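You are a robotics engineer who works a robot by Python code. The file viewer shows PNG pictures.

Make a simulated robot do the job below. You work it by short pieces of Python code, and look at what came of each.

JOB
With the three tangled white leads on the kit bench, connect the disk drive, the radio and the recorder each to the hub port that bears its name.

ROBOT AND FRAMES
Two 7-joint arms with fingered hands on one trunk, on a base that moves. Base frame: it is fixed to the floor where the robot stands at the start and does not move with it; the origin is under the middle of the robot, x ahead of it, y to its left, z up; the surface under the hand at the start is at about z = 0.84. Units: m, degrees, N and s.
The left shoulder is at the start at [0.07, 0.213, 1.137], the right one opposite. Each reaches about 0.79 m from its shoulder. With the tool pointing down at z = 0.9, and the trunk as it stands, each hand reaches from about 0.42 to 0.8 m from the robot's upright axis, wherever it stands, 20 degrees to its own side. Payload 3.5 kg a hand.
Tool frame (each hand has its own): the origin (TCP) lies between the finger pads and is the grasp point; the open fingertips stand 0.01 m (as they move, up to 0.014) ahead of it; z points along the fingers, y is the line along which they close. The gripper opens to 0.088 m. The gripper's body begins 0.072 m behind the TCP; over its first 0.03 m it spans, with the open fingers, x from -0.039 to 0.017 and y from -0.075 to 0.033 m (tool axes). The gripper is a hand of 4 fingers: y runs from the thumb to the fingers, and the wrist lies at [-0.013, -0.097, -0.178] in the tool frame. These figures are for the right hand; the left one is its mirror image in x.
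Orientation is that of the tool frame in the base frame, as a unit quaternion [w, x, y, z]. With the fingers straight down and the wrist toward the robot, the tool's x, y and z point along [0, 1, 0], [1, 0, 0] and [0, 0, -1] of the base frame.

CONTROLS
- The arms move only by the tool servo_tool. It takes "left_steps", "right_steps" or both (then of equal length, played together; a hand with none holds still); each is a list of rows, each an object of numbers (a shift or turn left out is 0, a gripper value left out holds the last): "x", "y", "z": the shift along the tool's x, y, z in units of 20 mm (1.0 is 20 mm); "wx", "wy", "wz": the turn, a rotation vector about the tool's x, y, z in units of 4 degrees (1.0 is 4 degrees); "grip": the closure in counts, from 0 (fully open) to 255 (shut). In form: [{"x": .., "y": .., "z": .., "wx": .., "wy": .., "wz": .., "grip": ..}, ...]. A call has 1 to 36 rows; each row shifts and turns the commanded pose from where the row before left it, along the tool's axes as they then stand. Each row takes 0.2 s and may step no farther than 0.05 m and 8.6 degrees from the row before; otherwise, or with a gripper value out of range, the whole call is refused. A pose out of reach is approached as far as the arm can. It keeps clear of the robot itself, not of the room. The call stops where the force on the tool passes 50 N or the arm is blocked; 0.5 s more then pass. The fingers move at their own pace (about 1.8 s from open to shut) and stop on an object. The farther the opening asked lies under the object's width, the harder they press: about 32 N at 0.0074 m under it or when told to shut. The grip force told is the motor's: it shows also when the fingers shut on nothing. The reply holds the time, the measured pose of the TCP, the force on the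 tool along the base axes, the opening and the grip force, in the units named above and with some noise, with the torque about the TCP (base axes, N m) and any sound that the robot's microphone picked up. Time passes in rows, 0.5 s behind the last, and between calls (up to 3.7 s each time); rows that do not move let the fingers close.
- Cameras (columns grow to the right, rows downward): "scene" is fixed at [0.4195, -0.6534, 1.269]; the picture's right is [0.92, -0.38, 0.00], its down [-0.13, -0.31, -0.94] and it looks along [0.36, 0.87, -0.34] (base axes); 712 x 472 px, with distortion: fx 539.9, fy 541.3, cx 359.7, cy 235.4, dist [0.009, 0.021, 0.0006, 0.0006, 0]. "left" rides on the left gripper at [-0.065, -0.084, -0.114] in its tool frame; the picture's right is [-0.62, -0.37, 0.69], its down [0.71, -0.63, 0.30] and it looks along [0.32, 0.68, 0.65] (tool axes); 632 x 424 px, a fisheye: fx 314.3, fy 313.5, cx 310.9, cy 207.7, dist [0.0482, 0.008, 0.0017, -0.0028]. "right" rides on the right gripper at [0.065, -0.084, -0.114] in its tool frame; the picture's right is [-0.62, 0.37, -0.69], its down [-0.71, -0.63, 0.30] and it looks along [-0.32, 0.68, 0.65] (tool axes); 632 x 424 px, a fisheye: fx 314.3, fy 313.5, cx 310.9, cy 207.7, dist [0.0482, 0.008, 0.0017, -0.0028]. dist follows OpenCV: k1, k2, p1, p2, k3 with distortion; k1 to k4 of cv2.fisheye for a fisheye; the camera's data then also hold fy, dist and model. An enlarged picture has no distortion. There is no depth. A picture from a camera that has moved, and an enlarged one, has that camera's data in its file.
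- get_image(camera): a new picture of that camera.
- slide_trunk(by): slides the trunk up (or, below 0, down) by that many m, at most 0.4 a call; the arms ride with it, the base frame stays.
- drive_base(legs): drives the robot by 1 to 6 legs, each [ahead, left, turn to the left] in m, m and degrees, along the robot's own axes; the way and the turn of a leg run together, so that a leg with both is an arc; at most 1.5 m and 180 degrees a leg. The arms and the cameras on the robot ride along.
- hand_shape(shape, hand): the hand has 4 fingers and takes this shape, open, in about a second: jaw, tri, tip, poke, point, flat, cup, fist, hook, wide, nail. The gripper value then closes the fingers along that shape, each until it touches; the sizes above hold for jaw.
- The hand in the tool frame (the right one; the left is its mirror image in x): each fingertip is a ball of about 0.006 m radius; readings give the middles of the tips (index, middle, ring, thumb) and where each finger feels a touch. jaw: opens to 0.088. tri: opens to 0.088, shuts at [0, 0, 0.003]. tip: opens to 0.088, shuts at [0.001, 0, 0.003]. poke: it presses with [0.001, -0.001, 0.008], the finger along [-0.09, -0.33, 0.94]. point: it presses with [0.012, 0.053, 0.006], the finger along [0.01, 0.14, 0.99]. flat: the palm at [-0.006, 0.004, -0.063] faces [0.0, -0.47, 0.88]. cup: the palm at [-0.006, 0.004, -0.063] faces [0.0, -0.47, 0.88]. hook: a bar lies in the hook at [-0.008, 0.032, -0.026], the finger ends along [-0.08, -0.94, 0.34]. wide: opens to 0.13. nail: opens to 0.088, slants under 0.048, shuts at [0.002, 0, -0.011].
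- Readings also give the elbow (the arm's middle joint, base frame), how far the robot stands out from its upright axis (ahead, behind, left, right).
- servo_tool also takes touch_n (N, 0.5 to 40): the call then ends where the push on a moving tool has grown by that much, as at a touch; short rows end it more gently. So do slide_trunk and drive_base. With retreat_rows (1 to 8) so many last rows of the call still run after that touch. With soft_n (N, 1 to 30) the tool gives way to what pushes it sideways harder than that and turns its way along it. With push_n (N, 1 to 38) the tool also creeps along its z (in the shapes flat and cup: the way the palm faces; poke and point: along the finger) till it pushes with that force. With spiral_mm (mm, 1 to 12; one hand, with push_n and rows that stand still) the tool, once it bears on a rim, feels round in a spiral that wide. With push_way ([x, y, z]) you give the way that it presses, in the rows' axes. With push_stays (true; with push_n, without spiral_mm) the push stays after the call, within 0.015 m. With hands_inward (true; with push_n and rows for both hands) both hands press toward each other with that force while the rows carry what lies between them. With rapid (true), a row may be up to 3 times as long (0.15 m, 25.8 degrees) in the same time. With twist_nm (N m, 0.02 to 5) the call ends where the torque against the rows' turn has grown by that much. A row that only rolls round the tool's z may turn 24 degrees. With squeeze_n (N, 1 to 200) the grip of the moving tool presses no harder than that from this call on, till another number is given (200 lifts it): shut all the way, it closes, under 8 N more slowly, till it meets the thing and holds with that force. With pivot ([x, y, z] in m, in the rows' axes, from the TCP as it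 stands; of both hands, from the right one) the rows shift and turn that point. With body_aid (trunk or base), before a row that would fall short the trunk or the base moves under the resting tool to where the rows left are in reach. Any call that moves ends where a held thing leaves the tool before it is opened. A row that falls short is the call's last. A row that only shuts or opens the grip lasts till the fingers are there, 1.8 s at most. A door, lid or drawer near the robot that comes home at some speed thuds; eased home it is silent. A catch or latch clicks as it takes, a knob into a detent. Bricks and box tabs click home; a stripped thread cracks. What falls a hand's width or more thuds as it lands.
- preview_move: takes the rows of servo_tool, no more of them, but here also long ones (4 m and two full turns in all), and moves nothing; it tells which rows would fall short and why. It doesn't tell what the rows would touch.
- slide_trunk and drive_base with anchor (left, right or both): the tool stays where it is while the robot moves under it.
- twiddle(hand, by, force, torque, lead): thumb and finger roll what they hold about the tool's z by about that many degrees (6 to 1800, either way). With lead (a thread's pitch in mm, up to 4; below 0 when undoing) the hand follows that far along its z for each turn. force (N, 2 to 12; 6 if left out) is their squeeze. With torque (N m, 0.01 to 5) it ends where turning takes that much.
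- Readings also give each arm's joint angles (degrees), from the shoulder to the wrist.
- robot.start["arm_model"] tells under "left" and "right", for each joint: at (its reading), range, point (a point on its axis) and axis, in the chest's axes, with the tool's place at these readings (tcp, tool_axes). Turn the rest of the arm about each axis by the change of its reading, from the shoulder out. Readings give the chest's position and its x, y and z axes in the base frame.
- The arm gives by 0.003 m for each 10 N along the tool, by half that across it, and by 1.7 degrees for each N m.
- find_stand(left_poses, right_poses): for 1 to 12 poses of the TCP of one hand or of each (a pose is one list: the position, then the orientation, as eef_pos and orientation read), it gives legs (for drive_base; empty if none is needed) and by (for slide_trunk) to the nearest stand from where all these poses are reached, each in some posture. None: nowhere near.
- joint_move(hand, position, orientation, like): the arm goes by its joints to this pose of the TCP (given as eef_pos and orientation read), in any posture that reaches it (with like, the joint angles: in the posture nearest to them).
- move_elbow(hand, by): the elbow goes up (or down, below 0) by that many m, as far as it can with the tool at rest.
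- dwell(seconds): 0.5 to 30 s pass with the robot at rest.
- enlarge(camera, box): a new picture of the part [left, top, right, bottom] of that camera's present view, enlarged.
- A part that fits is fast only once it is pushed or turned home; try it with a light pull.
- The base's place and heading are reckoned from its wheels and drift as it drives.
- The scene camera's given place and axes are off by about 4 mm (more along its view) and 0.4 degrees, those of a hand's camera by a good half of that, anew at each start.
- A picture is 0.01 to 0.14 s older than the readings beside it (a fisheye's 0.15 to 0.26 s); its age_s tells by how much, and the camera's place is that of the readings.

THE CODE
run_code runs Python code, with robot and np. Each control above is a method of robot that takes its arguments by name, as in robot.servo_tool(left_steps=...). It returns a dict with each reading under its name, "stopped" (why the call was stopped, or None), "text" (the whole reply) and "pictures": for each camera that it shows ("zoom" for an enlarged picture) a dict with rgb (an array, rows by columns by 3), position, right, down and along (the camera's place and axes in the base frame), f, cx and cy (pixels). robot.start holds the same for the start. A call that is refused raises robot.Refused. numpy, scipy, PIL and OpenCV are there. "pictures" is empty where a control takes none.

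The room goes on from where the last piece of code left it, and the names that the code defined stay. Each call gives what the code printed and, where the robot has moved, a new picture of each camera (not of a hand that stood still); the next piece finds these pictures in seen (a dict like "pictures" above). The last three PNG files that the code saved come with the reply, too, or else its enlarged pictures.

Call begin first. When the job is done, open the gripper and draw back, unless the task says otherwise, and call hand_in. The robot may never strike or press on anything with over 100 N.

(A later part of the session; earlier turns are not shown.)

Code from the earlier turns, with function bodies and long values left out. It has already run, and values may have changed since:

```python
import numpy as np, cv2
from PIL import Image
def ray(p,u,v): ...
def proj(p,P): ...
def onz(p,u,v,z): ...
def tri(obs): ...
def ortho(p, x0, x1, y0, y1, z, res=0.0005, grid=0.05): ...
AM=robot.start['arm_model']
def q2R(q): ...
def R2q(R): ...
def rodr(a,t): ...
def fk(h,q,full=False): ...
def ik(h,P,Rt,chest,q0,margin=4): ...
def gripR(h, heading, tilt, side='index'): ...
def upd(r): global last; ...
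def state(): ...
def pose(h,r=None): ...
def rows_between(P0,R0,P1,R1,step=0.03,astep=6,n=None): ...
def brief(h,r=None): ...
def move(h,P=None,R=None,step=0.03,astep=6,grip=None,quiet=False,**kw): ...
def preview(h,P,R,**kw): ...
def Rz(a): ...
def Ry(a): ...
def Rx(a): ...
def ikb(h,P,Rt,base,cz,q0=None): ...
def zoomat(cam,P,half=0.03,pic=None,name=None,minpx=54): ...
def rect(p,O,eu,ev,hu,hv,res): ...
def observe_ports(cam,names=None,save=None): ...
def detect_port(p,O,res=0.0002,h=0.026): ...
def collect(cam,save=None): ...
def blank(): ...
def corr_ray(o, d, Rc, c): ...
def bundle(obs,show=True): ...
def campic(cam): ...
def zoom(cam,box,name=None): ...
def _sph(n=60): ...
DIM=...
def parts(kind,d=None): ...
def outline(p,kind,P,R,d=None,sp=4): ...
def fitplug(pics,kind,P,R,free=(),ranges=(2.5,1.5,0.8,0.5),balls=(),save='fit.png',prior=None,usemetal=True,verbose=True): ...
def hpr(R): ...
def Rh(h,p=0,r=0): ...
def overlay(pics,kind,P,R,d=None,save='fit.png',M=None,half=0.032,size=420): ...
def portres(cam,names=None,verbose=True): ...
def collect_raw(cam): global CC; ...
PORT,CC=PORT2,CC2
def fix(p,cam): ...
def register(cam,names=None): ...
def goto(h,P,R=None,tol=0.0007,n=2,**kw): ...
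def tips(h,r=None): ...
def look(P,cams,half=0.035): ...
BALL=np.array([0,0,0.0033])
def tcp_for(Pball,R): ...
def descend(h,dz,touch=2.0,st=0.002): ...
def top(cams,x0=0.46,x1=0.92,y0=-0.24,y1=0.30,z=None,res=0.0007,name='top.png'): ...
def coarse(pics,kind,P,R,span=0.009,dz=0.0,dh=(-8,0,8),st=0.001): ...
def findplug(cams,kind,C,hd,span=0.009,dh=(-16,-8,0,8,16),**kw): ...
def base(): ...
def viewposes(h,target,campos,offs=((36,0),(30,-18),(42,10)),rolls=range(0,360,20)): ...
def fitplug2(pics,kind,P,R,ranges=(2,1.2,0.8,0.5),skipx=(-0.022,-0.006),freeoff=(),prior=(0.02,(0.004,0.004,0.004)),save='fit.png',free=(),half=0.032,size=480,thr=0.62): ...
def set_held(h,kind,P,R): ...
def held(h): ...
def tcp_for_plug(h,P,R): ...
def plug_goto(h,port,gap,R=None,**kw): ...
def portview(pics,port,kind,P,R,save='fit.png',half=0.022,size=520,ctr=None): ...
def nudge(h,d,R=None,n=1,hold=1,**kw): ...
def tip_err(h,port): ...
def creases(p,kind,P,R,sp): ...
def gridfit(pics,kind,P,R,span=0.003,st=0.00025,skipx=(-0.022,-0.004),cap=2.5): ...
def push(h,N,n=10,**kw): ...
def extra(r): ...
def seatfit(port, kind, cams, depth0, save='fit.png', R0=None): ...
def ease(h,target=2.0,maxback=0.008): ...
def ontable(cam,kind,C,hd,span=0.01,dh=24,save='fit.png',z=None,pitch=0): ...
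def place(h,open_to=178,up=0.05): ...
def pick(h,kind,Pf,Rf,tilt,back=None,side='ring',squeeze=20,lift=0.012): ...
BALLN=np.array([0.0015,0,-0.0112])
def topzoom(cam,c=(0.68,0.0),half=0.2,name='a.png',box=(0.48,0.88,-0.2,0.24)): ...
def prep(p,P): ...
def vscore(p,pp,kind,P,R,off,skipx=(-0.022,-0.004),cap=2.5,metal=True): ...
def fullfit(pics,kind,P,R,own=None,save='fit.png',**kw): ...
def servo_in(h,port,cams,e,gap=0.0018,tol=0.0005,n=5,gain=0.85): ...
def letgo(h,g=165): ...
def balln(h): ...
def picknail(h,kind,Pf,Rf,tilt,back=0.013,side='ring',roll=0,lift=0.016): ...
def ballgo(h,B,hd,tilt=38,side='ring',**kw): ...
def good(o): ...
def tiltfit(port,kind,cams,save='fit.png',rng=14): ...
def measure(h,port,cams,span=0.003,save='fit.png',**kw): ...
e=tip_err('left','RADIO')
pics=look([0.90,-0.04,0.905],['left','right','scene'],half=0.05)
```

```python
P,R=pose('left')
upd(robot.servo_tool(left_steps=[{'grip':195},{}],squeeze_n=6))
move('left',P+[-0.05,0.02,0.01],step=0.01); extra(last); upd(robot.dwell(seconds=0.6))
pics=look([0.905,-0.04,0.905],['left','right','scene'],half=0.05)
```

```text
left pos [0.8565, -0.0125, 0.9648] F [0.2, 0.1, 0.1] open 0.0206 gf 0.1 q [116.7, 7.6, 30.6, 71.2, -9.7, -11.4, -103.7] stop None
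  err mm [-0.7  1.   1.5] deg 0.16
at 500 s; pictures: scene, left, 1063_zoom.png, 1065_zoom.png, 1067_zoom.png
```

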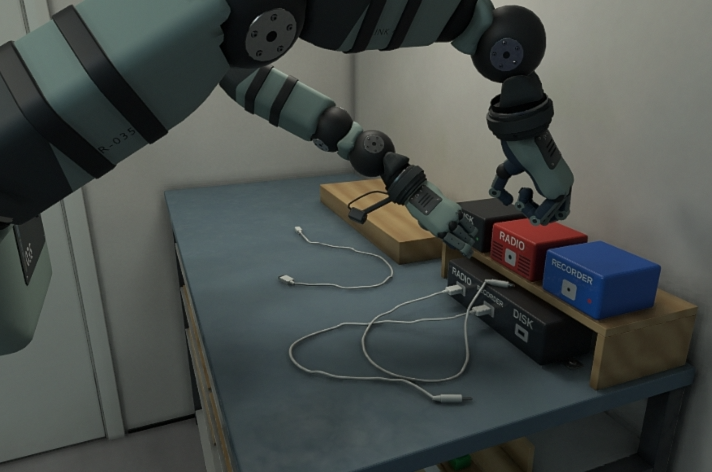

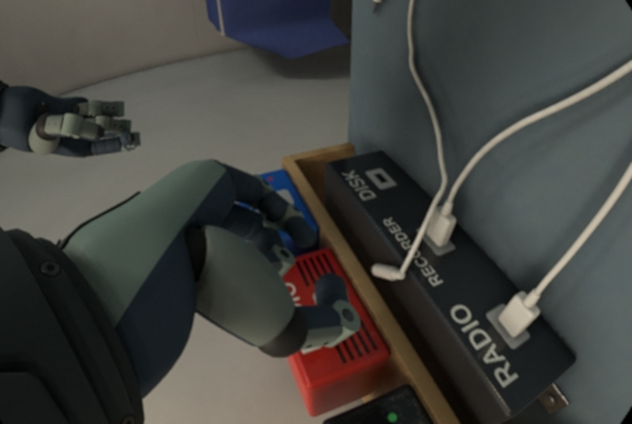

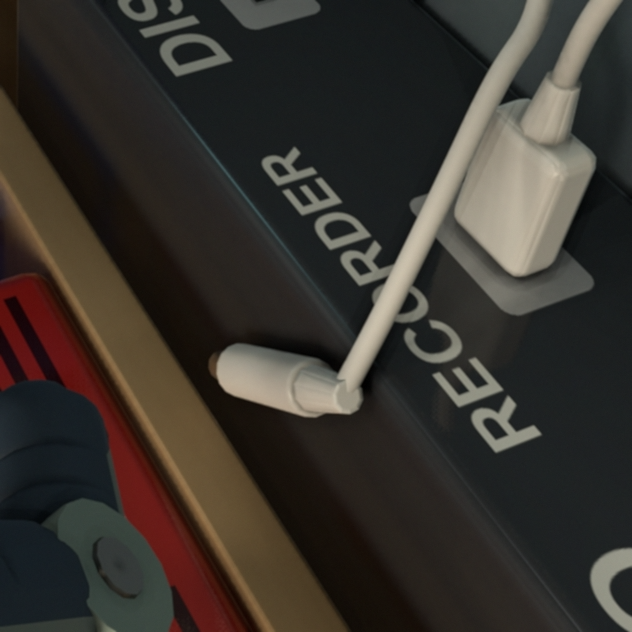

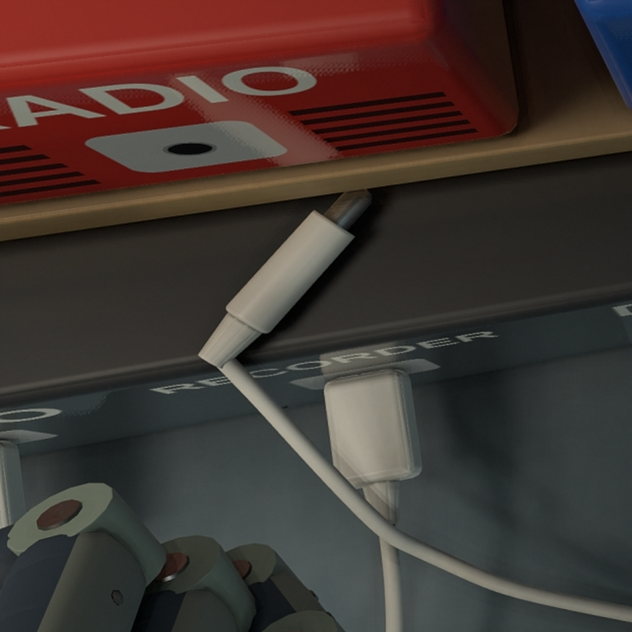

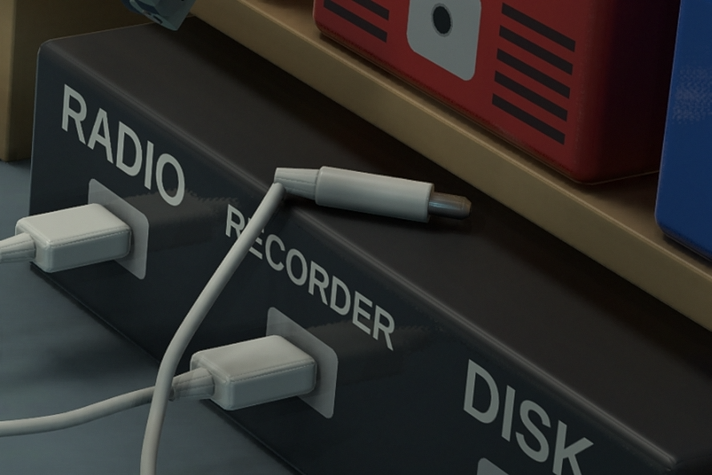

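```python
pl,pr,ps=pics
tip,r1=tri([(pr,364,196),(ps,469,207),(pl,213,362)]); tail,r2=tri([(pr,211,361),(ps,277,180),(pl,349,398)])
print(tip,r1,tail,r2,np.linalg.norm(tip-tail))
d=(tip-tail)/np.linalg.norm(tip-tail); hd=np.degrees(np.arctan2(d[1],d[0])); print(hd)
Pf,Rf=fullfit([pr,ps],'B',tip-d*0.009,Rh(hd,0))
print(DIM['B'],BALL,BALLN)
# shelf front edge
for (u,v) in [(20,235),(300,195),(620,152)]:
    print([np.round(onz(pr,u,v,z),4) for z in (0.915,0.925)])
for (u,v) in [(200,15),(450,150),(700,305)]:
    print([np.round(onz(ps,u,v,z),4) for z in (0.915,0.925)])
```

```text
[ 0.9287 -0.0481  0.9126] [0.4, 0.3, 0.4] [ 0.8988 -0.0156  0.9112] [0.4, 0.1, 0.4] 0.04418956245948823
-47.40836857970558
P [ 0.9235 -0.0408  0.912 ] hpr [-46.6   1.4   0. ] score 0.83
{'L': 26, 'W': 9.5, 'r': 1, 'Lc': 11, 'r0': 3.6, 'r1': 2.3, 'Lm': 9.0, 'Wm': 5.2} [0.     0.     0.0033] [ 0.0015  0.     -0.0112]
[array([0.9305, 0.0136, 0.915 ]), array([0.9273, 0.0089, 0.925 ])]
[array([ 0.9302, -0.0365,  0.915 ]), array([ 0.9271, -0.0396,  0.925 ])]
[array([ 0.9293, -0.1001,  0.915 ]), array([ 0.9261, -0.1012,  0.925 ])]
[array([0.9356, 0.0724, 0.915 ]), array([0.9208, 0.0515, 0.925 ])]
[array([ 0.9417, -0.0241,  0.915 ]), array([ 0.9268, -0.0422,  0.925 ])]
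[array([ 0.9402, -0.1128,  0.915 ]), array([ 0.9253, -0.1284,  0.925 ])]
at 500 s; pictures: fit.png
```

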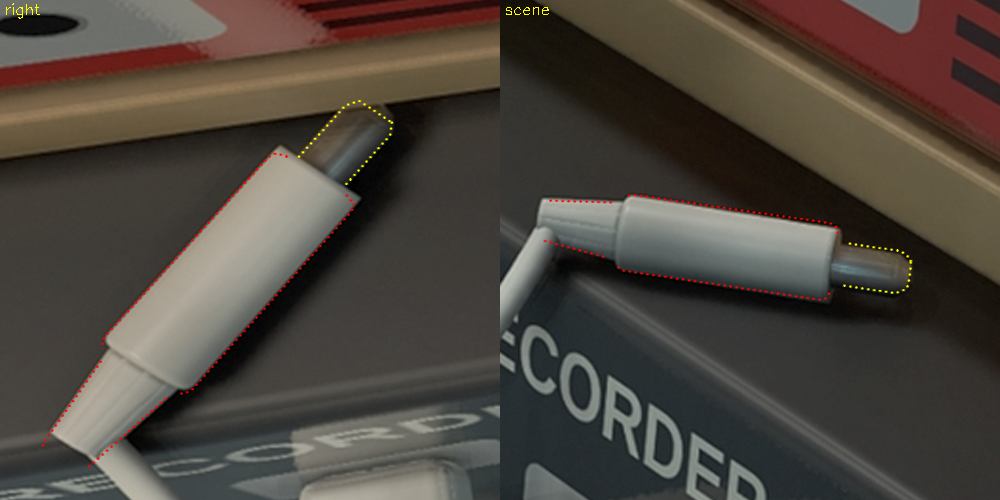

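```python
PB,RB=Pf.copy(),Rf.copy()
C=pose('left')[0]+[-0.025,0.005,0.025]
hp=look(C,['right','scene'],half=0.06)
hp2=look(pose('right')[0]+[-0.005,-0.005,0.03],['left'],half=0.06)
print(last['left_fingertips'],last['right_fingertips'])
```

```text
[[-0.002, 0.0173, -0.0101], [0.0069, -0.002, -0.0401], [0.0212, -0.0055, -0.046], [-0.0016, -0.0167, -0.0113]] [[0.0019, 0.017, -0.0102], [-0.0077, -0.0028, -0.0408], [-0.021, -0.0063, -0.0469], [0.0018, -0.0176, -0.0115]]
at 500 s; pictures: 1070_zoom.png, 1072_zoom.png, 1074_zoom.png
```

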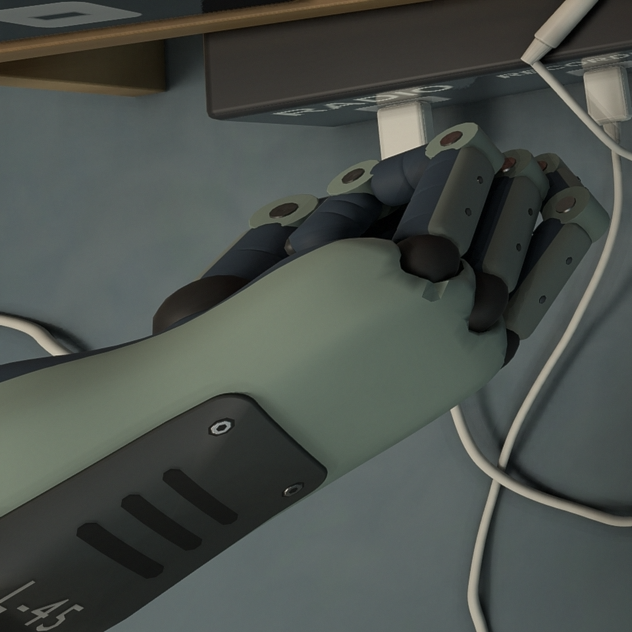

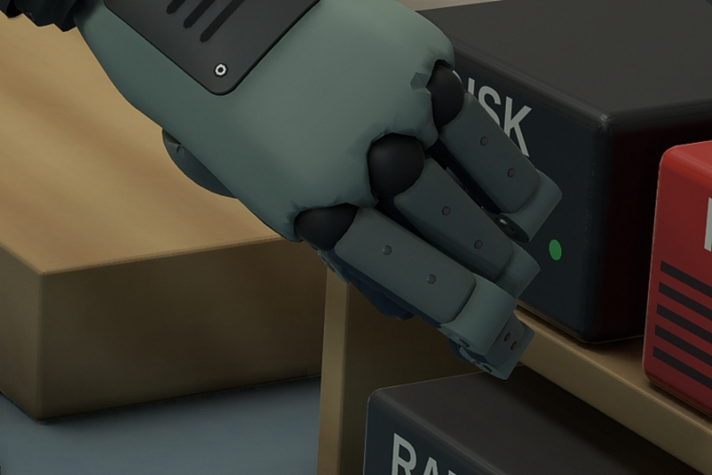

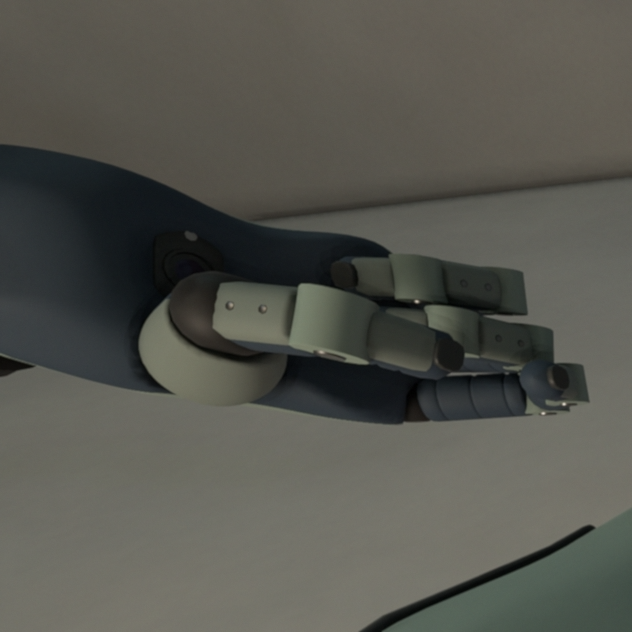

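```python
a,b=hp; Pt,Rt=pose('left')
for nm,p,q in [('ring d',(479,180),(511,173)),('ring p',(468,212),(484,141)),('mid d',(528,213),(479,244)),('mid p',(519,247),(447,210)),('idx d',(573,263),(431,279)),('idx p',(542,299),(387,250)),('ring mcp',(430,258),(445,92)),('mid mcp',(482,302),(397,165)),('ring pip',(468,143),(535,200)),('mid pip',(522,168),(508,268)),('idx pip',(578,208),(482,318)),('idx dip',(556,172),(497,358))]:
    X,r=tri([(a,*p),(b,*q)]); print(nm,np.round(Rt.T@(X-Pt),4),r)
# discs: intersect with plane x_tool = const
def onplane(p,u,v,xt):
    o,d=ray(p,u,v); o=Rt.T@(o-Pt); d=Rt.T@d; return o+d*(xt-o[0])/d[0]
for nm,uv,xt in [('ring pip disc',(451,139),0.029),('thumb ip disc',(351,177),0.005),('thumb mcp disc',(284,210),0.008),('idx pip disc',(567,207),0.003),('idx dip',(543,167),0.003),('mid pip',(508,167),0.015)]:
    print(nm,np.round(onplane(a,*uv,xt),4))
```

```text
ring d [ 0.0275  0.028  -0.0421] [0.0, 0.0]
ring p [ 0.0274  0.0289 -0.0537] [0.0, 0.0]
mid d [ 0.0109  0.0335 -0.0396] [0.3, 0.3]
mid p [ 0.0106  0.0341 -0.0521] [0.0, 0.0]
idx d [-0.0033  0.0422 -0.0487] [0.0, 0.0]
idx p [-0.0051  0.0359 -0.0575] [0.0, 0.0]
ring mcp [ 0.0285  0.0261 -0.068 ] [0.1, 0.1]
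mid mcp [ 0.0096  0.0297 -0.0668] [0.4, 0.4]
ring pip [ 0.0292  0.0216 -0.0274] [0.2, 0.2]
mid pip [ 0.0138  0.0284 -0.0244] [1.0, 1.0]
idx pip [-0.0002  0.0406 -0.0302] [0.3, 0.3]
idx dip [-0.0014  0.0297 -0.0107] [1.0, 1.0]
ring pip disc [ 0.029   0.0164 -0.0237]
thumb ip disc [ 0.005  -0.026  -0.0011]
thumb mcp disc [ 0.008  -0.035  -0.0149]
idx pip disc [ 0.003   0.0391 -0.032 ]
idx dip [ 0.003   0.0281 -0.0112]
mid pip [ 0.015   0.0254 -0.023 ]
at 500 s; pictures: none, as the robot has not moved
```

```python
P,R=pose('right'); move('right',P+[-0.07,0,0.02],step=0.02)
tiles=[]
for sh in ['jaw','tri','tip']:
    upd(robot.hand_shape(shape=sh,hand='right')); upd(robot.servo_tool(right_steps=[{'grip':228},{},{}]))
    print(sh,last['right_opening'],last['right_fingertips'])
    P,R=pose('right'); z=zoomat('scene',P-R[:,2]*0.03,0.07); z2=zoomat('right',P-R[:,2]*0.015,0.04)
    tiles.append(np.vstack([cv2.resize(z['rgb'],(570,378)),cv2.resize(z2['rgb'],(570,570))]))
im=np.hstack(tiles); Image.fromarray(np.clip((im/255.)**0.7*255,0,255).astype(np.uint8)).save('shapes.png')
```

```text
right pos [0.756, -0.1602, 1.0917] F [0.5, 0.0, 0.0] open 0.0218 gf 0.0 q [137.8, 19.0, 48.7, 78.5, 61.7, -32.6, 25.2] stop None
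  err mm [-1.3  0.7  0.4] deg 0.16
jaw 0.0099 [[0.0046, 0.0099, 0.0031], [-0.0087, 0.0098, 0.0033], [-0.0219, 0.0114, 0.0007], [0.0002, -0.0098, 0.0018]]
tri 0.0113 [[0.0073, 0.0099, 0.0032], [-0.0079, 0.0094, 0.0026], [-0.0207, -0.0067, -0.0458], [0.0007, -0.0105, 0.0025]]
tip 0.0109 [[0.0024, 0.0014, 0.0012], [-0.0066, -0.0026, -0.0421], [-0.0209, -0.0056, -0.0481], [0.0006, -0.0066, 0.0009]]
at 511 s; pictures: scene, right, shapes.png
```

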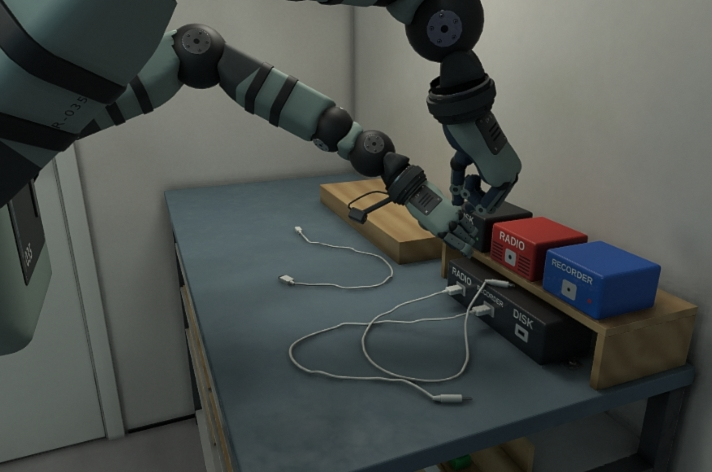

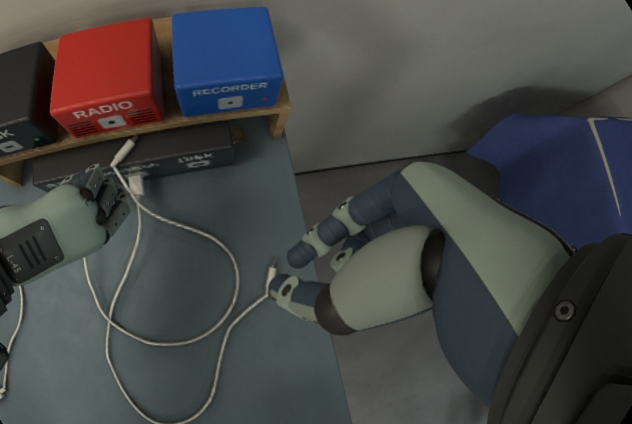

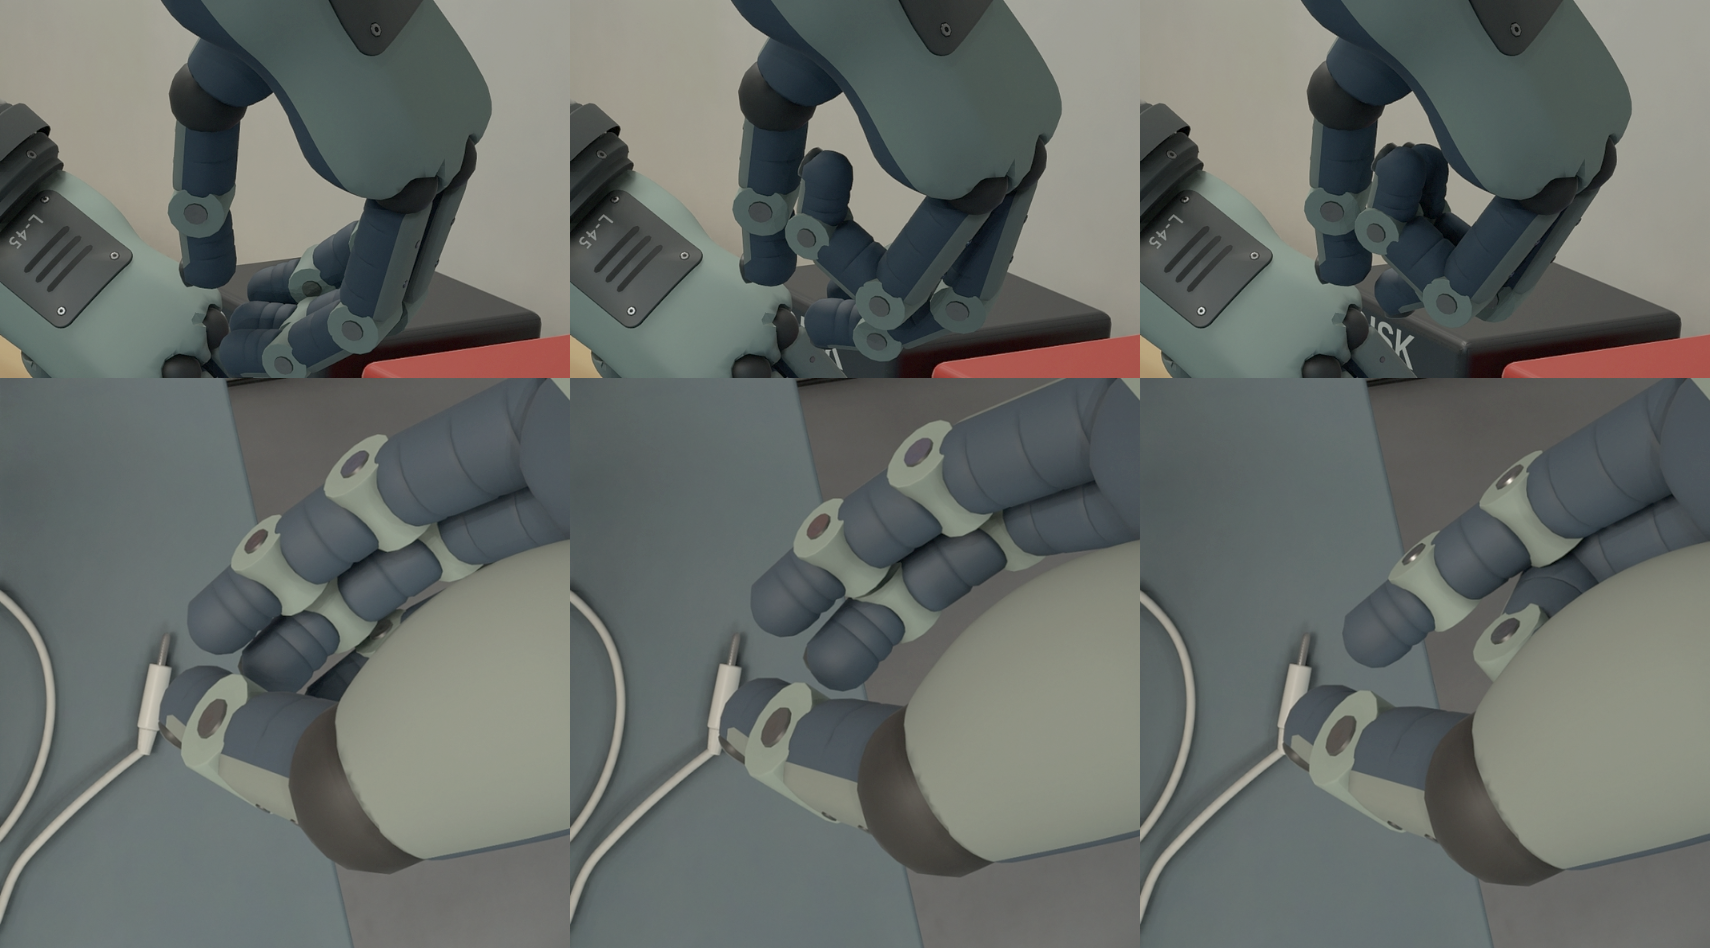

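```python
print([j['range'] for j in robot.start['arm_model']['right']['joints']] if 'joints' in robot.start['arm_model']['right'] else robot.start['arm_model']['right'].keys())
q0=np.array(last['right_joint angles'])
for cz in (1.135,1.07):
  for nm,B,hd in [('pick',PB-RB[:,0]*0.020,-40),('radio',PORT['RADIO']-[0.02,0,0],0),('rec',PORT['REC']-[0.02,0,0],0)]:
    for t in (45,55,62,70):
        R=gripR('right',hd,t,'ring'); q,e,ea=ikb('right',B-R@BALL,R,base(),cz,np.array([104,0,33,45,8,-23,100.]))
        print(cz,nm,t,np.round(q),round(e*1000,1),round(ea,1))
```

```text
dict_keys(['at', 'range', 'point', 'axis', 'slides', 'tcp', 'tool_axes'])
1.135 pick 45 [ 62.  -5. 137.  48.   9.  53. 168.] 0.0 0.0
1.135 pick 55 [ 62.  -2. 124.  52.  -1.  52. 167.] 0.0 0.0
1.135 pick 62 [ 61.  -2. 117.  53. -10.  50. 163.] 0.0 0.0
1.135 pick 70 [ 61.  -2. 108.  51. -20.  48. 159.] 0.0 0.0
1.135 radio 45 [ 80.   4. 132.  31.  52.   9. 168.] 0.0 0.0
1.135 radio 55 [ 70.  12. 130.  52.  42.  13. 168.] 0.0 0.0
1.135 radio 62 [ 68.  16. 124.  60.  32.  12. 168.] 0.0 0.0
1.135 radio 70 [ 67.  20. 114.  66.  18.  10. 168.] 0.0 0.0
1.135 rec 45 [ 81.  19. 126.  35.  57.  -3. 168.] 0.0 0.0
1.135 rec 55 [ 71.  27. 130.  55.  47.   2. 168.] 0.0 0.0
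1.135 rec 62 [ 67.  31. 126.  63.  37.   1. 168.] 0.0 0.0
1.135 rec 70 [ 65.  35. 117.  69.  23.  -1. 168.] 0.0 0.0
1.07 pick 45 [ 67.  -6. 143.  51.  14.  60. 167.] 0.0 0.0
1.07 pick 55 [ 64.  -4. 133.  57.  -0.  59. 158.] 0.0 0.0
1.07 pick 62 [ 64.  -2. 124.  59.  -8.  57. 156.] 0.0 0.0
1.07 pick 70 [ 65.  -1. 114.  59. -16.  55. 155.] 0.0 0.0
1.07 radio 45 [ 95.  -4. 130.   6.  57.   1. 163.] 0.7 1.0
1.07 radio 55 [ 76.  10. 139.  51.  50.  19. 168.] 0.0 0.0
1.07 radio 62 [ 72.  14. 133.  61.  42.  18. 168.] 0.0 0.0
1.07 radio 70 [ 70.  19. 124.  68.  29.  15. 168.] 0.0 0.0
1.07 rec 45 [ 89.  17. 128.  29.  64.  -2. 168.] 0.1 0.1
1.07 rec 55 [ 76.  25. 137.  53.  57.   7. 168.] 0.0 0.0
1.07 rec 62 [ 71.  29. 135.  63.  47.   6. 168.] 0.0 0.0
1.07 rec 70 [ 69.  34. 127.  71.  34.   3. 168.] 0.0 0.0
at 511 s; pictures: none, as the robot has not moved
```

```python
print(AM['right']['at'],AM['right']['range']); print(AM['left']['at'],AM['left']['range']); print(last['right_joint angles'])
for nm,B,hd in [('pick',PB-RB[:,0]*0.020,-40),('radio',PORT['RADIO']-[0.02,0,0],0),('rec',PORT['REC']-[0.02,0,0],0)]:
    for t in (50,62):
        R=gripR('right',hd,t,'ring')
        for q0 in ([104,0,33,45,-8,-23,-102.],[104,0,33,45,8,-23,0.],last['right_joint angles']):
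            q,e,ea=ikb('right',B-R@BALL,R,base(),1.135,np.array(q0)); print(nm,t,np.round(q),round(e*1000,1),round(ea,1))
R=gripR('right',-40,60,'ring'); print(preview('right',PB-RB[:,0]*0.020-R@BALL+[-0.04,0,0.04],R))
```

```text
[146.58, 27.44, 61.79, 91.01, 70.76, -16.91, -27.85] [[-66.0, 170.0], [-23.0, 147.0], [-147.0, 147.0], [2.0, 144.0], [-84.0, 84.0], [-115.0, 115.0], [-172.0, 172.0]]
[164.05, 40.79, 50.55, 112.55, 67.25, -19.98, -23.78] [[-66.0, 170.0], [-23.0, 147.0], [-147.0, 147.0], [2.0, 144.0], [-84.0, 84.0], [-115.0, 115.0], [-172.0, 172.0]]
[137.8, 19.0, 48.6, 78.5, 61.7, -32.6, 25.2]
pick 50 [101. -14.  35.  47.  29.  11. -79.] 0.0 0.0
pick 50 [104. -19.  20.  48.  24.   6. -65.] 0.0 0.0
pick 50 [104. -19.  20.  48.  24.   6. -65.] 0.0 0.0
pick 62 [ 99. -16.  34.  48.  32.  24. -82.] 0.0 0.0
pick 62 [100. -19.  27.  48.  31.  21. -75.] 0.0 0.0
pick 62 [100. -19.  27.  48.  31.  21. -75.] 0.0 0.0
radio 50 [ 106.    4.   31.   54.  -12.  -12. -108.] 0.0 0.0
radio 50 [109.  -8.  -2.  50. -34.  -3. -79.] 0.0 0.0
radio 50 [108.  -1.  16.  53. -23.  -9. -94.] 0.0 0.0
radio 62 [ 107.    6.   28.   63.  -18.    4. -117.] 0.0 0.0
radio 62 [110. -11.  -6.  60. -35.  16. -86.] 0.0 0.0
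radio 62 [110.  -4.   8.  61. -29.  10. -99.] 0.0 0.0
rec 50 [ 108.   19.   26.   58.  -21.  -19. -114.] 0.0 0.0
rec 50 [109.   7.  -3.  51. -44.  -8. -88.] 0.0 0.0
rec 50 [ 109.   15.   17.   56.  -28.  -16. -106.] 0.0 0.0
rec 62 [ 108.   21.   24.   65.  -28.   -4. -124.] 0.0 0.0
rec 62 [ 110.    6.   -6.   61.  -46.    9. -100.] 0.0 0.0
rec 62 [ 109.   16.   13.   64.  -35.   -0. -115.] 0.0 0.0
every row is in reach
right fingertips at the last pose, as now bent (base frame): [[0.871, -0.023, 0.95], [0.842, -0.007, 0.979], [0.841, -0.009, 0.995], [0.864, -0.03, 0.951]]
at 511 s; pictures: scene
```

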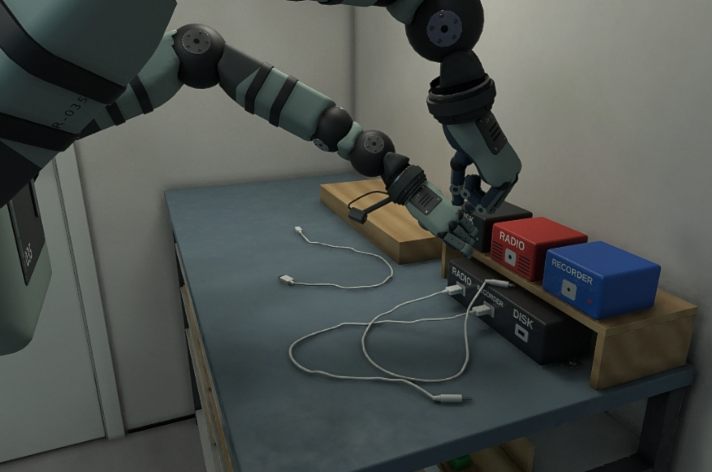

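```python
ballgo('left',[0.79,0.10,1.03],0,43,step=0.02)
for cp in ([0.825,0.06,1.15],[0.84,0.09,1.14],[0.85,0.06,1.16]):
  for o in viewposes('left',[0.92,-0.03,0.94],cp,offs=((36,0),(44,0)),rolls=range(60,160,15)):
    print(cp,np.round(o[0],3),np.round(o[2]),o[3:6],np.round(o[6],3))
```

```text
left pos [0.7982, 0.1002, 1.023] F [0.5, -0.5, 0.7] open 0.0206 gf 0.0 q [135.7, 25.5, 22.3, 95.7, -11.4, -11.2, -110.5] stop None
  err mm [-0.5  0.2  0.2] deg 0.37
[0.825, 0.06, 1.15] [0.903 0.095 1.02 ] [112.   7.  47.  42.  36. -24. -19.] (36, 0, 60) [0.8   0.14  1.188]
at 513 s; pictures: scene, left
```

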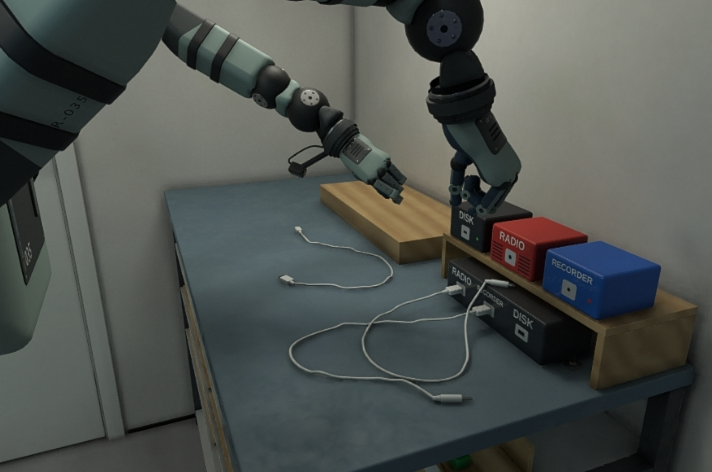

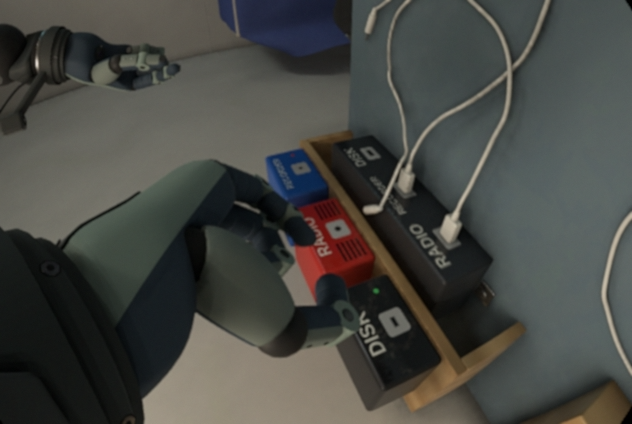

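```python
for cp in ([0.825,0.06,1.15],[0.82,0.08,1.17],[0.84,0.06,1.19],[0.82,0.03,1.2]):
  for o in viewposes('left',[0.92,-0.03,0.94],cp,offs=((36,0),(44,0)),rolls=range(0,360,15)):
    print(cp,np.round(o[0],3),np.round(o[2]),o[3:6],np.round(o[6],3))
```

```text
[0.825, 0.06, 1.15] [0.822 0.068 0.994] [117.  11.  55.  63.  58. -20.  41.] (36, 0, 0) [0.752 0.108 1.181]
[0.825, 0.06, 1.15] [0.841 0.083 0.997] [116.  12.  53.  61.  54. -18.  26.] (36, 0, 15) [0.761 0.12  1.179]
[0.825, 0.06, 1.15] [0.861 0.092 1.002] [115.  11.  52.  56.  49. -17.  10.] (36, 0, 30) [0.773 0.13  1.18 ]
[0.825, 0.06, 1.15] [0.883 0.096 1.01 ] [114.  10.  50.  50.  43. -19.  -6.] (36, 0, 45) [0.786 0.137 1.184]
[0.825, 0.06, 1.15] [0.903 0.095 1.02 ] [112.   7.  47.  42.  36. -24. -19.] (36, 0, 60) [0.8   0.14  1.188]
[0.825, 0.06, 1.15] [ 0.81  -0.049  1.039] [ 122.  -10.   13.   48.  -29.  -61. -161.] (36, 0, 270) [0.768 0.036 1.219]
[0.825, 0.06, 1.15] [ 0.799 -0.032  1.027] [ 125.  -13.    1.   54.  -41.  -55. -168.] (36, 0, 285) [0.758 0.043 1.211]
[0.825, 0.06, 1.15] [ 0.793 -0.013  1.016] [ 123.  -19.  -19.   51.  -61.  -46. -168.] (36, 0, 300) [0.75  0.053 1.203]
[0.825, 0.06, 1.15] [0.903 0.114 1.026] [115.   8.  47.  47.  42. -16. -16.] (44, 0, 0) [0.789 0.133 1.193]
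[0.825, 0.06, 1.15] [ 0.781 -0.037  1.036] [ 123.   -8.   13.   49.  -37.  -68. -168.] (44, 0, 225) [0.767 0.046 1.221]
[0.825, 0.06, 1.15] [ 0.773 -0.014  1.023] [ 123.  -13.   -4.   49.  -57.  -62. -168.] (44, 0, 240) [0.759 0.053 1.214]
[0.825, 0.06, 1.15] [0.772 0.011 1.012] [ 119.  -19.  -28.   43.  -77.  -48. -168.] (44, 0, 255) [0.752 0.063 1.207]
[0.825, 0.06, 1.15] [0.807 0.082 0.997] [119.   5.  51.  59.  65. -26.  42.] (44, 0, 300) [0.752 0.098 1.191]
[0.825, 0.06, 1.15] [0.828 0.099 0.999] [119.   7.  49.  59.  60. -21.  29.] (44, 0, 315) [0.758 0.11  1.189]
[0.825, 0.06, 1.15] [0.853 0.111 1.005] [118.   8.  48.  57.  55. -17.  14.] (44, 0, 330) [0.767 0.12  1.189]
[0.825, 0.06, 1.15] [0.878 0.116 1.015] [116.   9.  48.  53.  49. -15.  -1.] (44, 0, 345) [0.777 0.128 1.19 ]
[0.82, 0.08, 1.17] [0.836 0.098 1.016] [119.  15.  52.  63.  52. -21.  23.] (36, 0, 0) [0.759 0.143 1.198]
[0.82, 0.08, 1.17] [0.857 0.107 1.021] [118.  15.  51.  58.  47. -21.   7.] (36, 0, 15) [0.771 0.153 1.199]
[0.82, 0.08, 1.17] [0.879 0.11  1.029] [116.  13.  50.  51.  41. -23.  -8.] (36, 0, 30) [0.785 0.159 1.202]
[0.82, 0.08, 1.17] [0.9   0.108 1.039] [114.  10.  46.  43.  34. -28. -21.] (36, 0, 45) [0.799 0.162 1.206]
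[0.82, 0.08, 1.17] [ 0.815 -0.043  1.074] [ 121.   -5.   22.   43.  -25.  -67. -153.] (36, 0, 240) [0.775 0.056 1.247]
[0.82, 0.08, 1.17] [ 0.8   -0.03   1.062] [ 126.   -6.   13.   52.  -33.  -62. -162.] (36, 0, 255) [0.763 0.06  1.239]
[0.82, 0.08, 1.17] [ 0.79  -0.014  1.049] [ 129.  -11.   -1.   56.  -47.  -55. -168.] (36, 0, 270) [0.752 0.068 1.231]
[0.82, 0.08, 1.17] [0.784 0.006 1.038] [ 126.  -19.  -25.   53.  -70.  -41. -168.] (36, 0, 285) [0.745 0.078 1.223]
[0.82, 0.08, 1.17] [0.817 0.085 1.014] [120.  14.  54.  66.  56. -23.  39.] (36, 0, 345) [0.75  0.132 1.199]
[0.82, 0.08, 1.17] [ 0.782 -0.035  1.072] [ 123.   -2.   22.   48.  -32.  -72. -162.] (44, 0, 195) [0.771 0.067 1.247]
[0.82, 0.08, 1.17] [ 0.77  -0.015  1.057] [ 126.   -5.   10.   52.  -44.  -68. -168.] (44, 0, 210) [0.761 0.071 1.24 ]
[0.82, 0.08, 1.17] [0.764 0.008 1.043] [ 125.  -11.   -8.   50.  -65.  -60. -168.] (44, 0, 225) [0.753 0.079 1.233]
[0.82, 0.08, 1.17] [0.805 0.102 1.016] [122.   9.  50.  62.  63. -28.  38.] (44, 0, 285) [0.75  0.124 1.21 ]
[0.82, 0.08, 1.17] [0.828 0.117 1.019] [121.  11.  48.  61.  58. -23.  24.] (44, 0, 300) [0.757 0.135 1.208]
[0.82, 0.08, 1.17] [0.853 0.127 1.025] [120.  12.  48.  58.  52. -19.   9.] (44, 0, 315) [0.766 0.145 1.207]
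[0.82, 0.08, 1.17] [0.878 0.13  1.034] [119.  12.  47.  54.  46. -18.  -5.] (44, 0, 330) [0.777 0.152 1.209]
[0.82, 0.08, 1.17] [0.903 0.127 1.047] [117.  11.  46.  48.  39. -19. -19.] (44, 0, 345) [0.789 0.156 1.212]
[0.84, 0.06, 1.19] [0.815 0.07  1.036] [119.  -1.  49.  43.  69. -40.  34.] (36, 0, 15) [0.769 0.102 1.231]
[0.84, 0.06, 1.19] [0.833 0.086 1.036] [118.   1.  46.  43.  63. -37.  22.] (36, 0, 30) [0.777 0.115 1.229]
[0.84, 0.06, 1.19] [0.853 0.096 1.039] [118.   1.  42.  40.  55. -38.  10.] (36, 0, 45) [0.788 0.125 1.229]
[0.84, 0.06, 1.19] [ 0.795 -0.013  1.06 ] [ 120.   -9.    6.   37.  -47.  -76. -168.] (36, 0, 315) [0.773 0.047 1.252]
[0.84, 0.06, 1.19] [0.792 0.008 1.051] [ 118.  -11.   -7.   33.  -67.  -70. -168.] (36, 0, 330) [0.767 0.059 1.246]
[0.84, 0.06, 1.19] [0.794 0.03  1.044] [ 107.   -6.   -2.   12.  -80.  -83. -168.] (36, 0, 345) [0.764 0.073 1.24 ]
[0.84, 0.06, 1.19] [0.774 0.027 1.053] [ 110.   -5.   13.   20.  -70.  -97. -168.] (44, 0, 240) [0.772 0.064 1.252]
[0.84, 0.06, 1.19] [0.813 0.096 1.041] [120.  -6.  33.  39.  67. -50.  27.] (44, 0, 285) [0.774 0.101 1.24 ]
[0.84, 0.06, 1.19] [0.836 0.111 1.043] [119.  -4.  34.  39.  61. -43.  16.] (44, 0, 300) [0.781 0.112 1.238]
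[0.84, 0.06, 1.19] [0.862 0.12  1.048] [118.  -3.  32.  37.  53. -41.   5.] (44, 0, 315) [0.79  0.121 1.237]
[0.82, 0.03, 1.2] [ 0.787 -0.035  1.062] [ 127.  -16.    4.   45.  -38.  -71. -168.] (36, 0, 0) [0.753 0.005 1.258]
[0.82, 0.03, 1.2] [ 0.782 -0.013  1.055] [ 125.  -19.  -12.   42.  -61.  -65. -166.] (36, 0, 15) [0.745 0.017 1.252]
[0.82, 0.03, 1.2] [0.783 0.009 1.05 ] [ 119.  -19.  -29.   31.  -80.  -58. -164.] (36, 0, 30) [0.741 0.031 1.247]
[0.82, 0.03, 1.2] [0.8   0.052 1.047] [122.  -3.  51.  49.  73. -34.  44.] (36, 0, 60) [0.744 0.061 1.242]
[0.82, 0.03, 1.2] [0.816 0.069 1.049] [123.  -1.  48.  51.  68. -30.  31.] (36, 0, 75) [0.751 0.074 1.241]
[0.82, 0.03, 1.2] [0.835 0.081 1.054] [122.  -0.  46.  49.  63. -29.  16.] (36, 0, 90) [0.76  0.086 1.242]
[0.82, 0.03, 1.2] [0.856 0.088 1.06 ] [121.  -1.  42.  44.  56. -30.   2.] (36, 0, 105) [0.772 0.095 1.245]
[0.82, 0.03, 1.2] [0.878 0.09  1.068] [120.  -3.  36.  38.  47. -35.  -9.] (36, 0, 120) [0.786 0.101 1.249]
[0.82, 0.03, 1.2] [0.799 0.081 1.054] [123.  -9.  39.  43.  75. -41.  29.] (44, 0, 30) [0.749 0.062 1.25 ]
[0.82, 0.03, 1.2] [0.821 0.097 1.059] [123.  -6.  39.  45.  69. -34.  18.] (44, 0, 45) [0.756 0.074 1.25 ]
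[0.82, 0.03, 1.2] [0.846 0.106 1.066] [123.  -5.  38.  44.  62. -31.   6.] (44, 0, 60) [0.765 0.083 1.251]
[0.82, 0.03, 1.2] [0.872 0.109 1.076] [122.  -4.  35.  40.  54. -30.  -6.] (44, 0, 75) [0.775 0.091 1.253]
[0.82, 0.03, 1.2] [ 0.763 -0.017  1.063] [ 124.  -13.    6.   40.  -49.  -83. -168.] (44, 0, 330) [0.755 0.014 1.263]
[0.82, 0.03, 1.2] [0.762 0.009 1.057] [ 122.  -14.   -6.   36.  -68.  -80. -168.] (44, 0, 345) [0.749 0.024 1.258]
at 513 s; pictures: none, as the robot has not moved
```

```python
o=viewposes('left',[0.92,-0.03,0.94],[0.82,0.08,1.17],offs=((44,0),),rolls=(315,))[0]; VL=o[:2]
print(preview('left',*VL))
move('left',VL[0]+[-0.03,0,0.02],VL[1],step=0.02); extra(last); move('left',*VL,step=0.015); extra(last)
upd(robot.servo_tool(right_steps=[{'grip':197},{}],squeeze_n=5))
Bp=PB-RB[:,0]*0.019
R=gripR('right',-40,60,'ring'); print(preview('right',Bp+[-0.06,0.0,0.08]-R@BALL,R))
ballgo('right',Bp+[-0.07,0.0,0.08],-40,60,step=0.02); upd(robot.dwell(seconds=0.5)); state()
```

```text
every row is in reach
left fingertips at the last pose, as now bent (base frame): [[0.866, 0.138, 1.03], [0.843, 0.145, 1.059], [0.832, 0.156, 1.06], [0.839, 0.119, 1.038]]
left pos [0.8232, 0.1258, 1.0431] F [0.6, -0.3, -1.2] open 0.0206 gf 0.1 q [129.2, 15.8, 45.6, 73.0, 51.8, -17.8, 15.9] stop None
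  err mm [ 0.5 -0.9 -1.9] deg 0.31
left pos [0.8529, 0.1275, 1.0263] F [-0.4, -0.4, -0.5] open 0.0206 gf 0.0 q [123.7, 11.9, 43.4, 62.5, 48.9, -20.8, 13.3] stop None
  err mm [0.2 0.8 1.3] deg 0.1
every row is in reach
right fingertips at the last pose, as now bent (base frame): [[0.862, -0.016, 0.991], [0.824, -0.009, 1.018], [0.823, -0.012, 1.034], [0.841, -0.04, 0.991]]
right pos [0.8391, -0.0259, 0.992] F [1.0, 0.4, -0.2] open 0.0202 gf 0.0 q [123.6, -14.0, 37.5, 80.8, 42.1, 25.7, -62.4] stop None
  err mm [ 0.8 -0.7 -1.2] deg 0.35
at 527 s; pictures: scene, right, left
```

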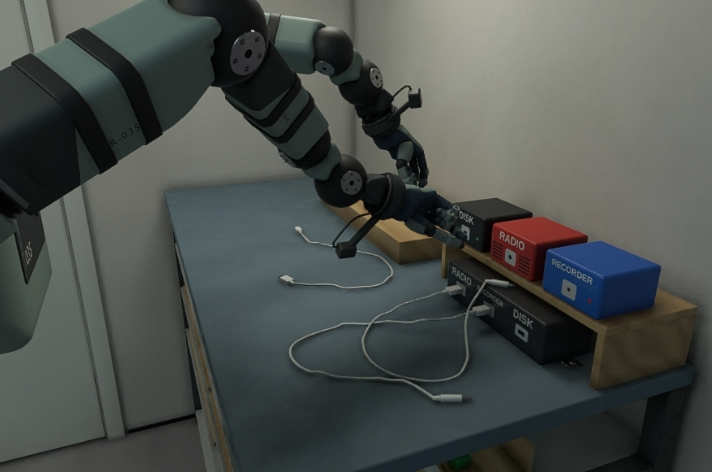

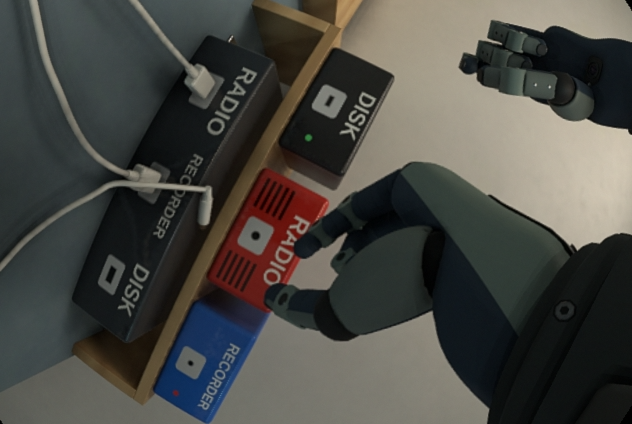

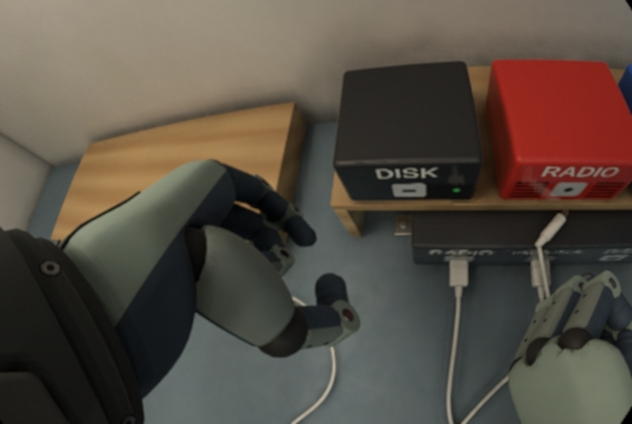

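```python
register('left',['DISK','RADIO'])
pics=look(PB-RB[:,0]*0.012,['left','scene'],half=0.045)
PB,RB=fullfit(pics,'B',PB,RB,save='fit0.png')
Bp=PB-RB[:,0]*0.019; print(Bp)
ballgo('right',Bp+[-0.03,0.01,0.035],-40,60,step=0.015)
ballgo('right',Bp+[-0.012,0.006,0.016],-40,60,step=0.005,touch_n=2); upd(robot.dwell(seconds=0.5))
print(np.round(tips('right'),4))
pics=look(Bp,['left','scene'],half=0.045)
overlay(pics,'B',PB,RB,half=0.045,size=600)
```

```text
reg left ['DISK', 'RADIO'] [-0.31  0.9  -0.18] [-0.07 -0.02  0.12] max res 0.04
P [ 0.9237 -0.0404  0.9117] hpr [-45.9  -0.   -0. ] score 0.83
[ 0.9105 -0.0267  0.9117]
right pos [0.8792, -0.0158, 0.9484] F [-0.5, -0.1, 0.5] open 0.0202 gf 0.1 q [109.8, -13.7, 39.4, 63.8, 38.2, 26.8, -75.8] stop None
  err mm [ 0.9 -0.9  0. ] deg 0.31
right pos [0.8956, -0.018, 0.9296] F [0.1, -0.1, 0.5] open 0.0202 gf 0.0 q [104.9, -15.4, 36.7, 55.9, 35.5, 24.6, -78.2] stop None
  err mm [-0.7  0.9  0.2] deg 0.26
[[ 0.908  -0.0078  0.9269]
 [ 0.8709 -0.0004  0.9544]
 [ 0.8699 -0.0034  0.9693]
 [ 0.8869 -0.0316  0.9274]]
at 531 s; pictures: scene, right, fit0.png, fit.png
```

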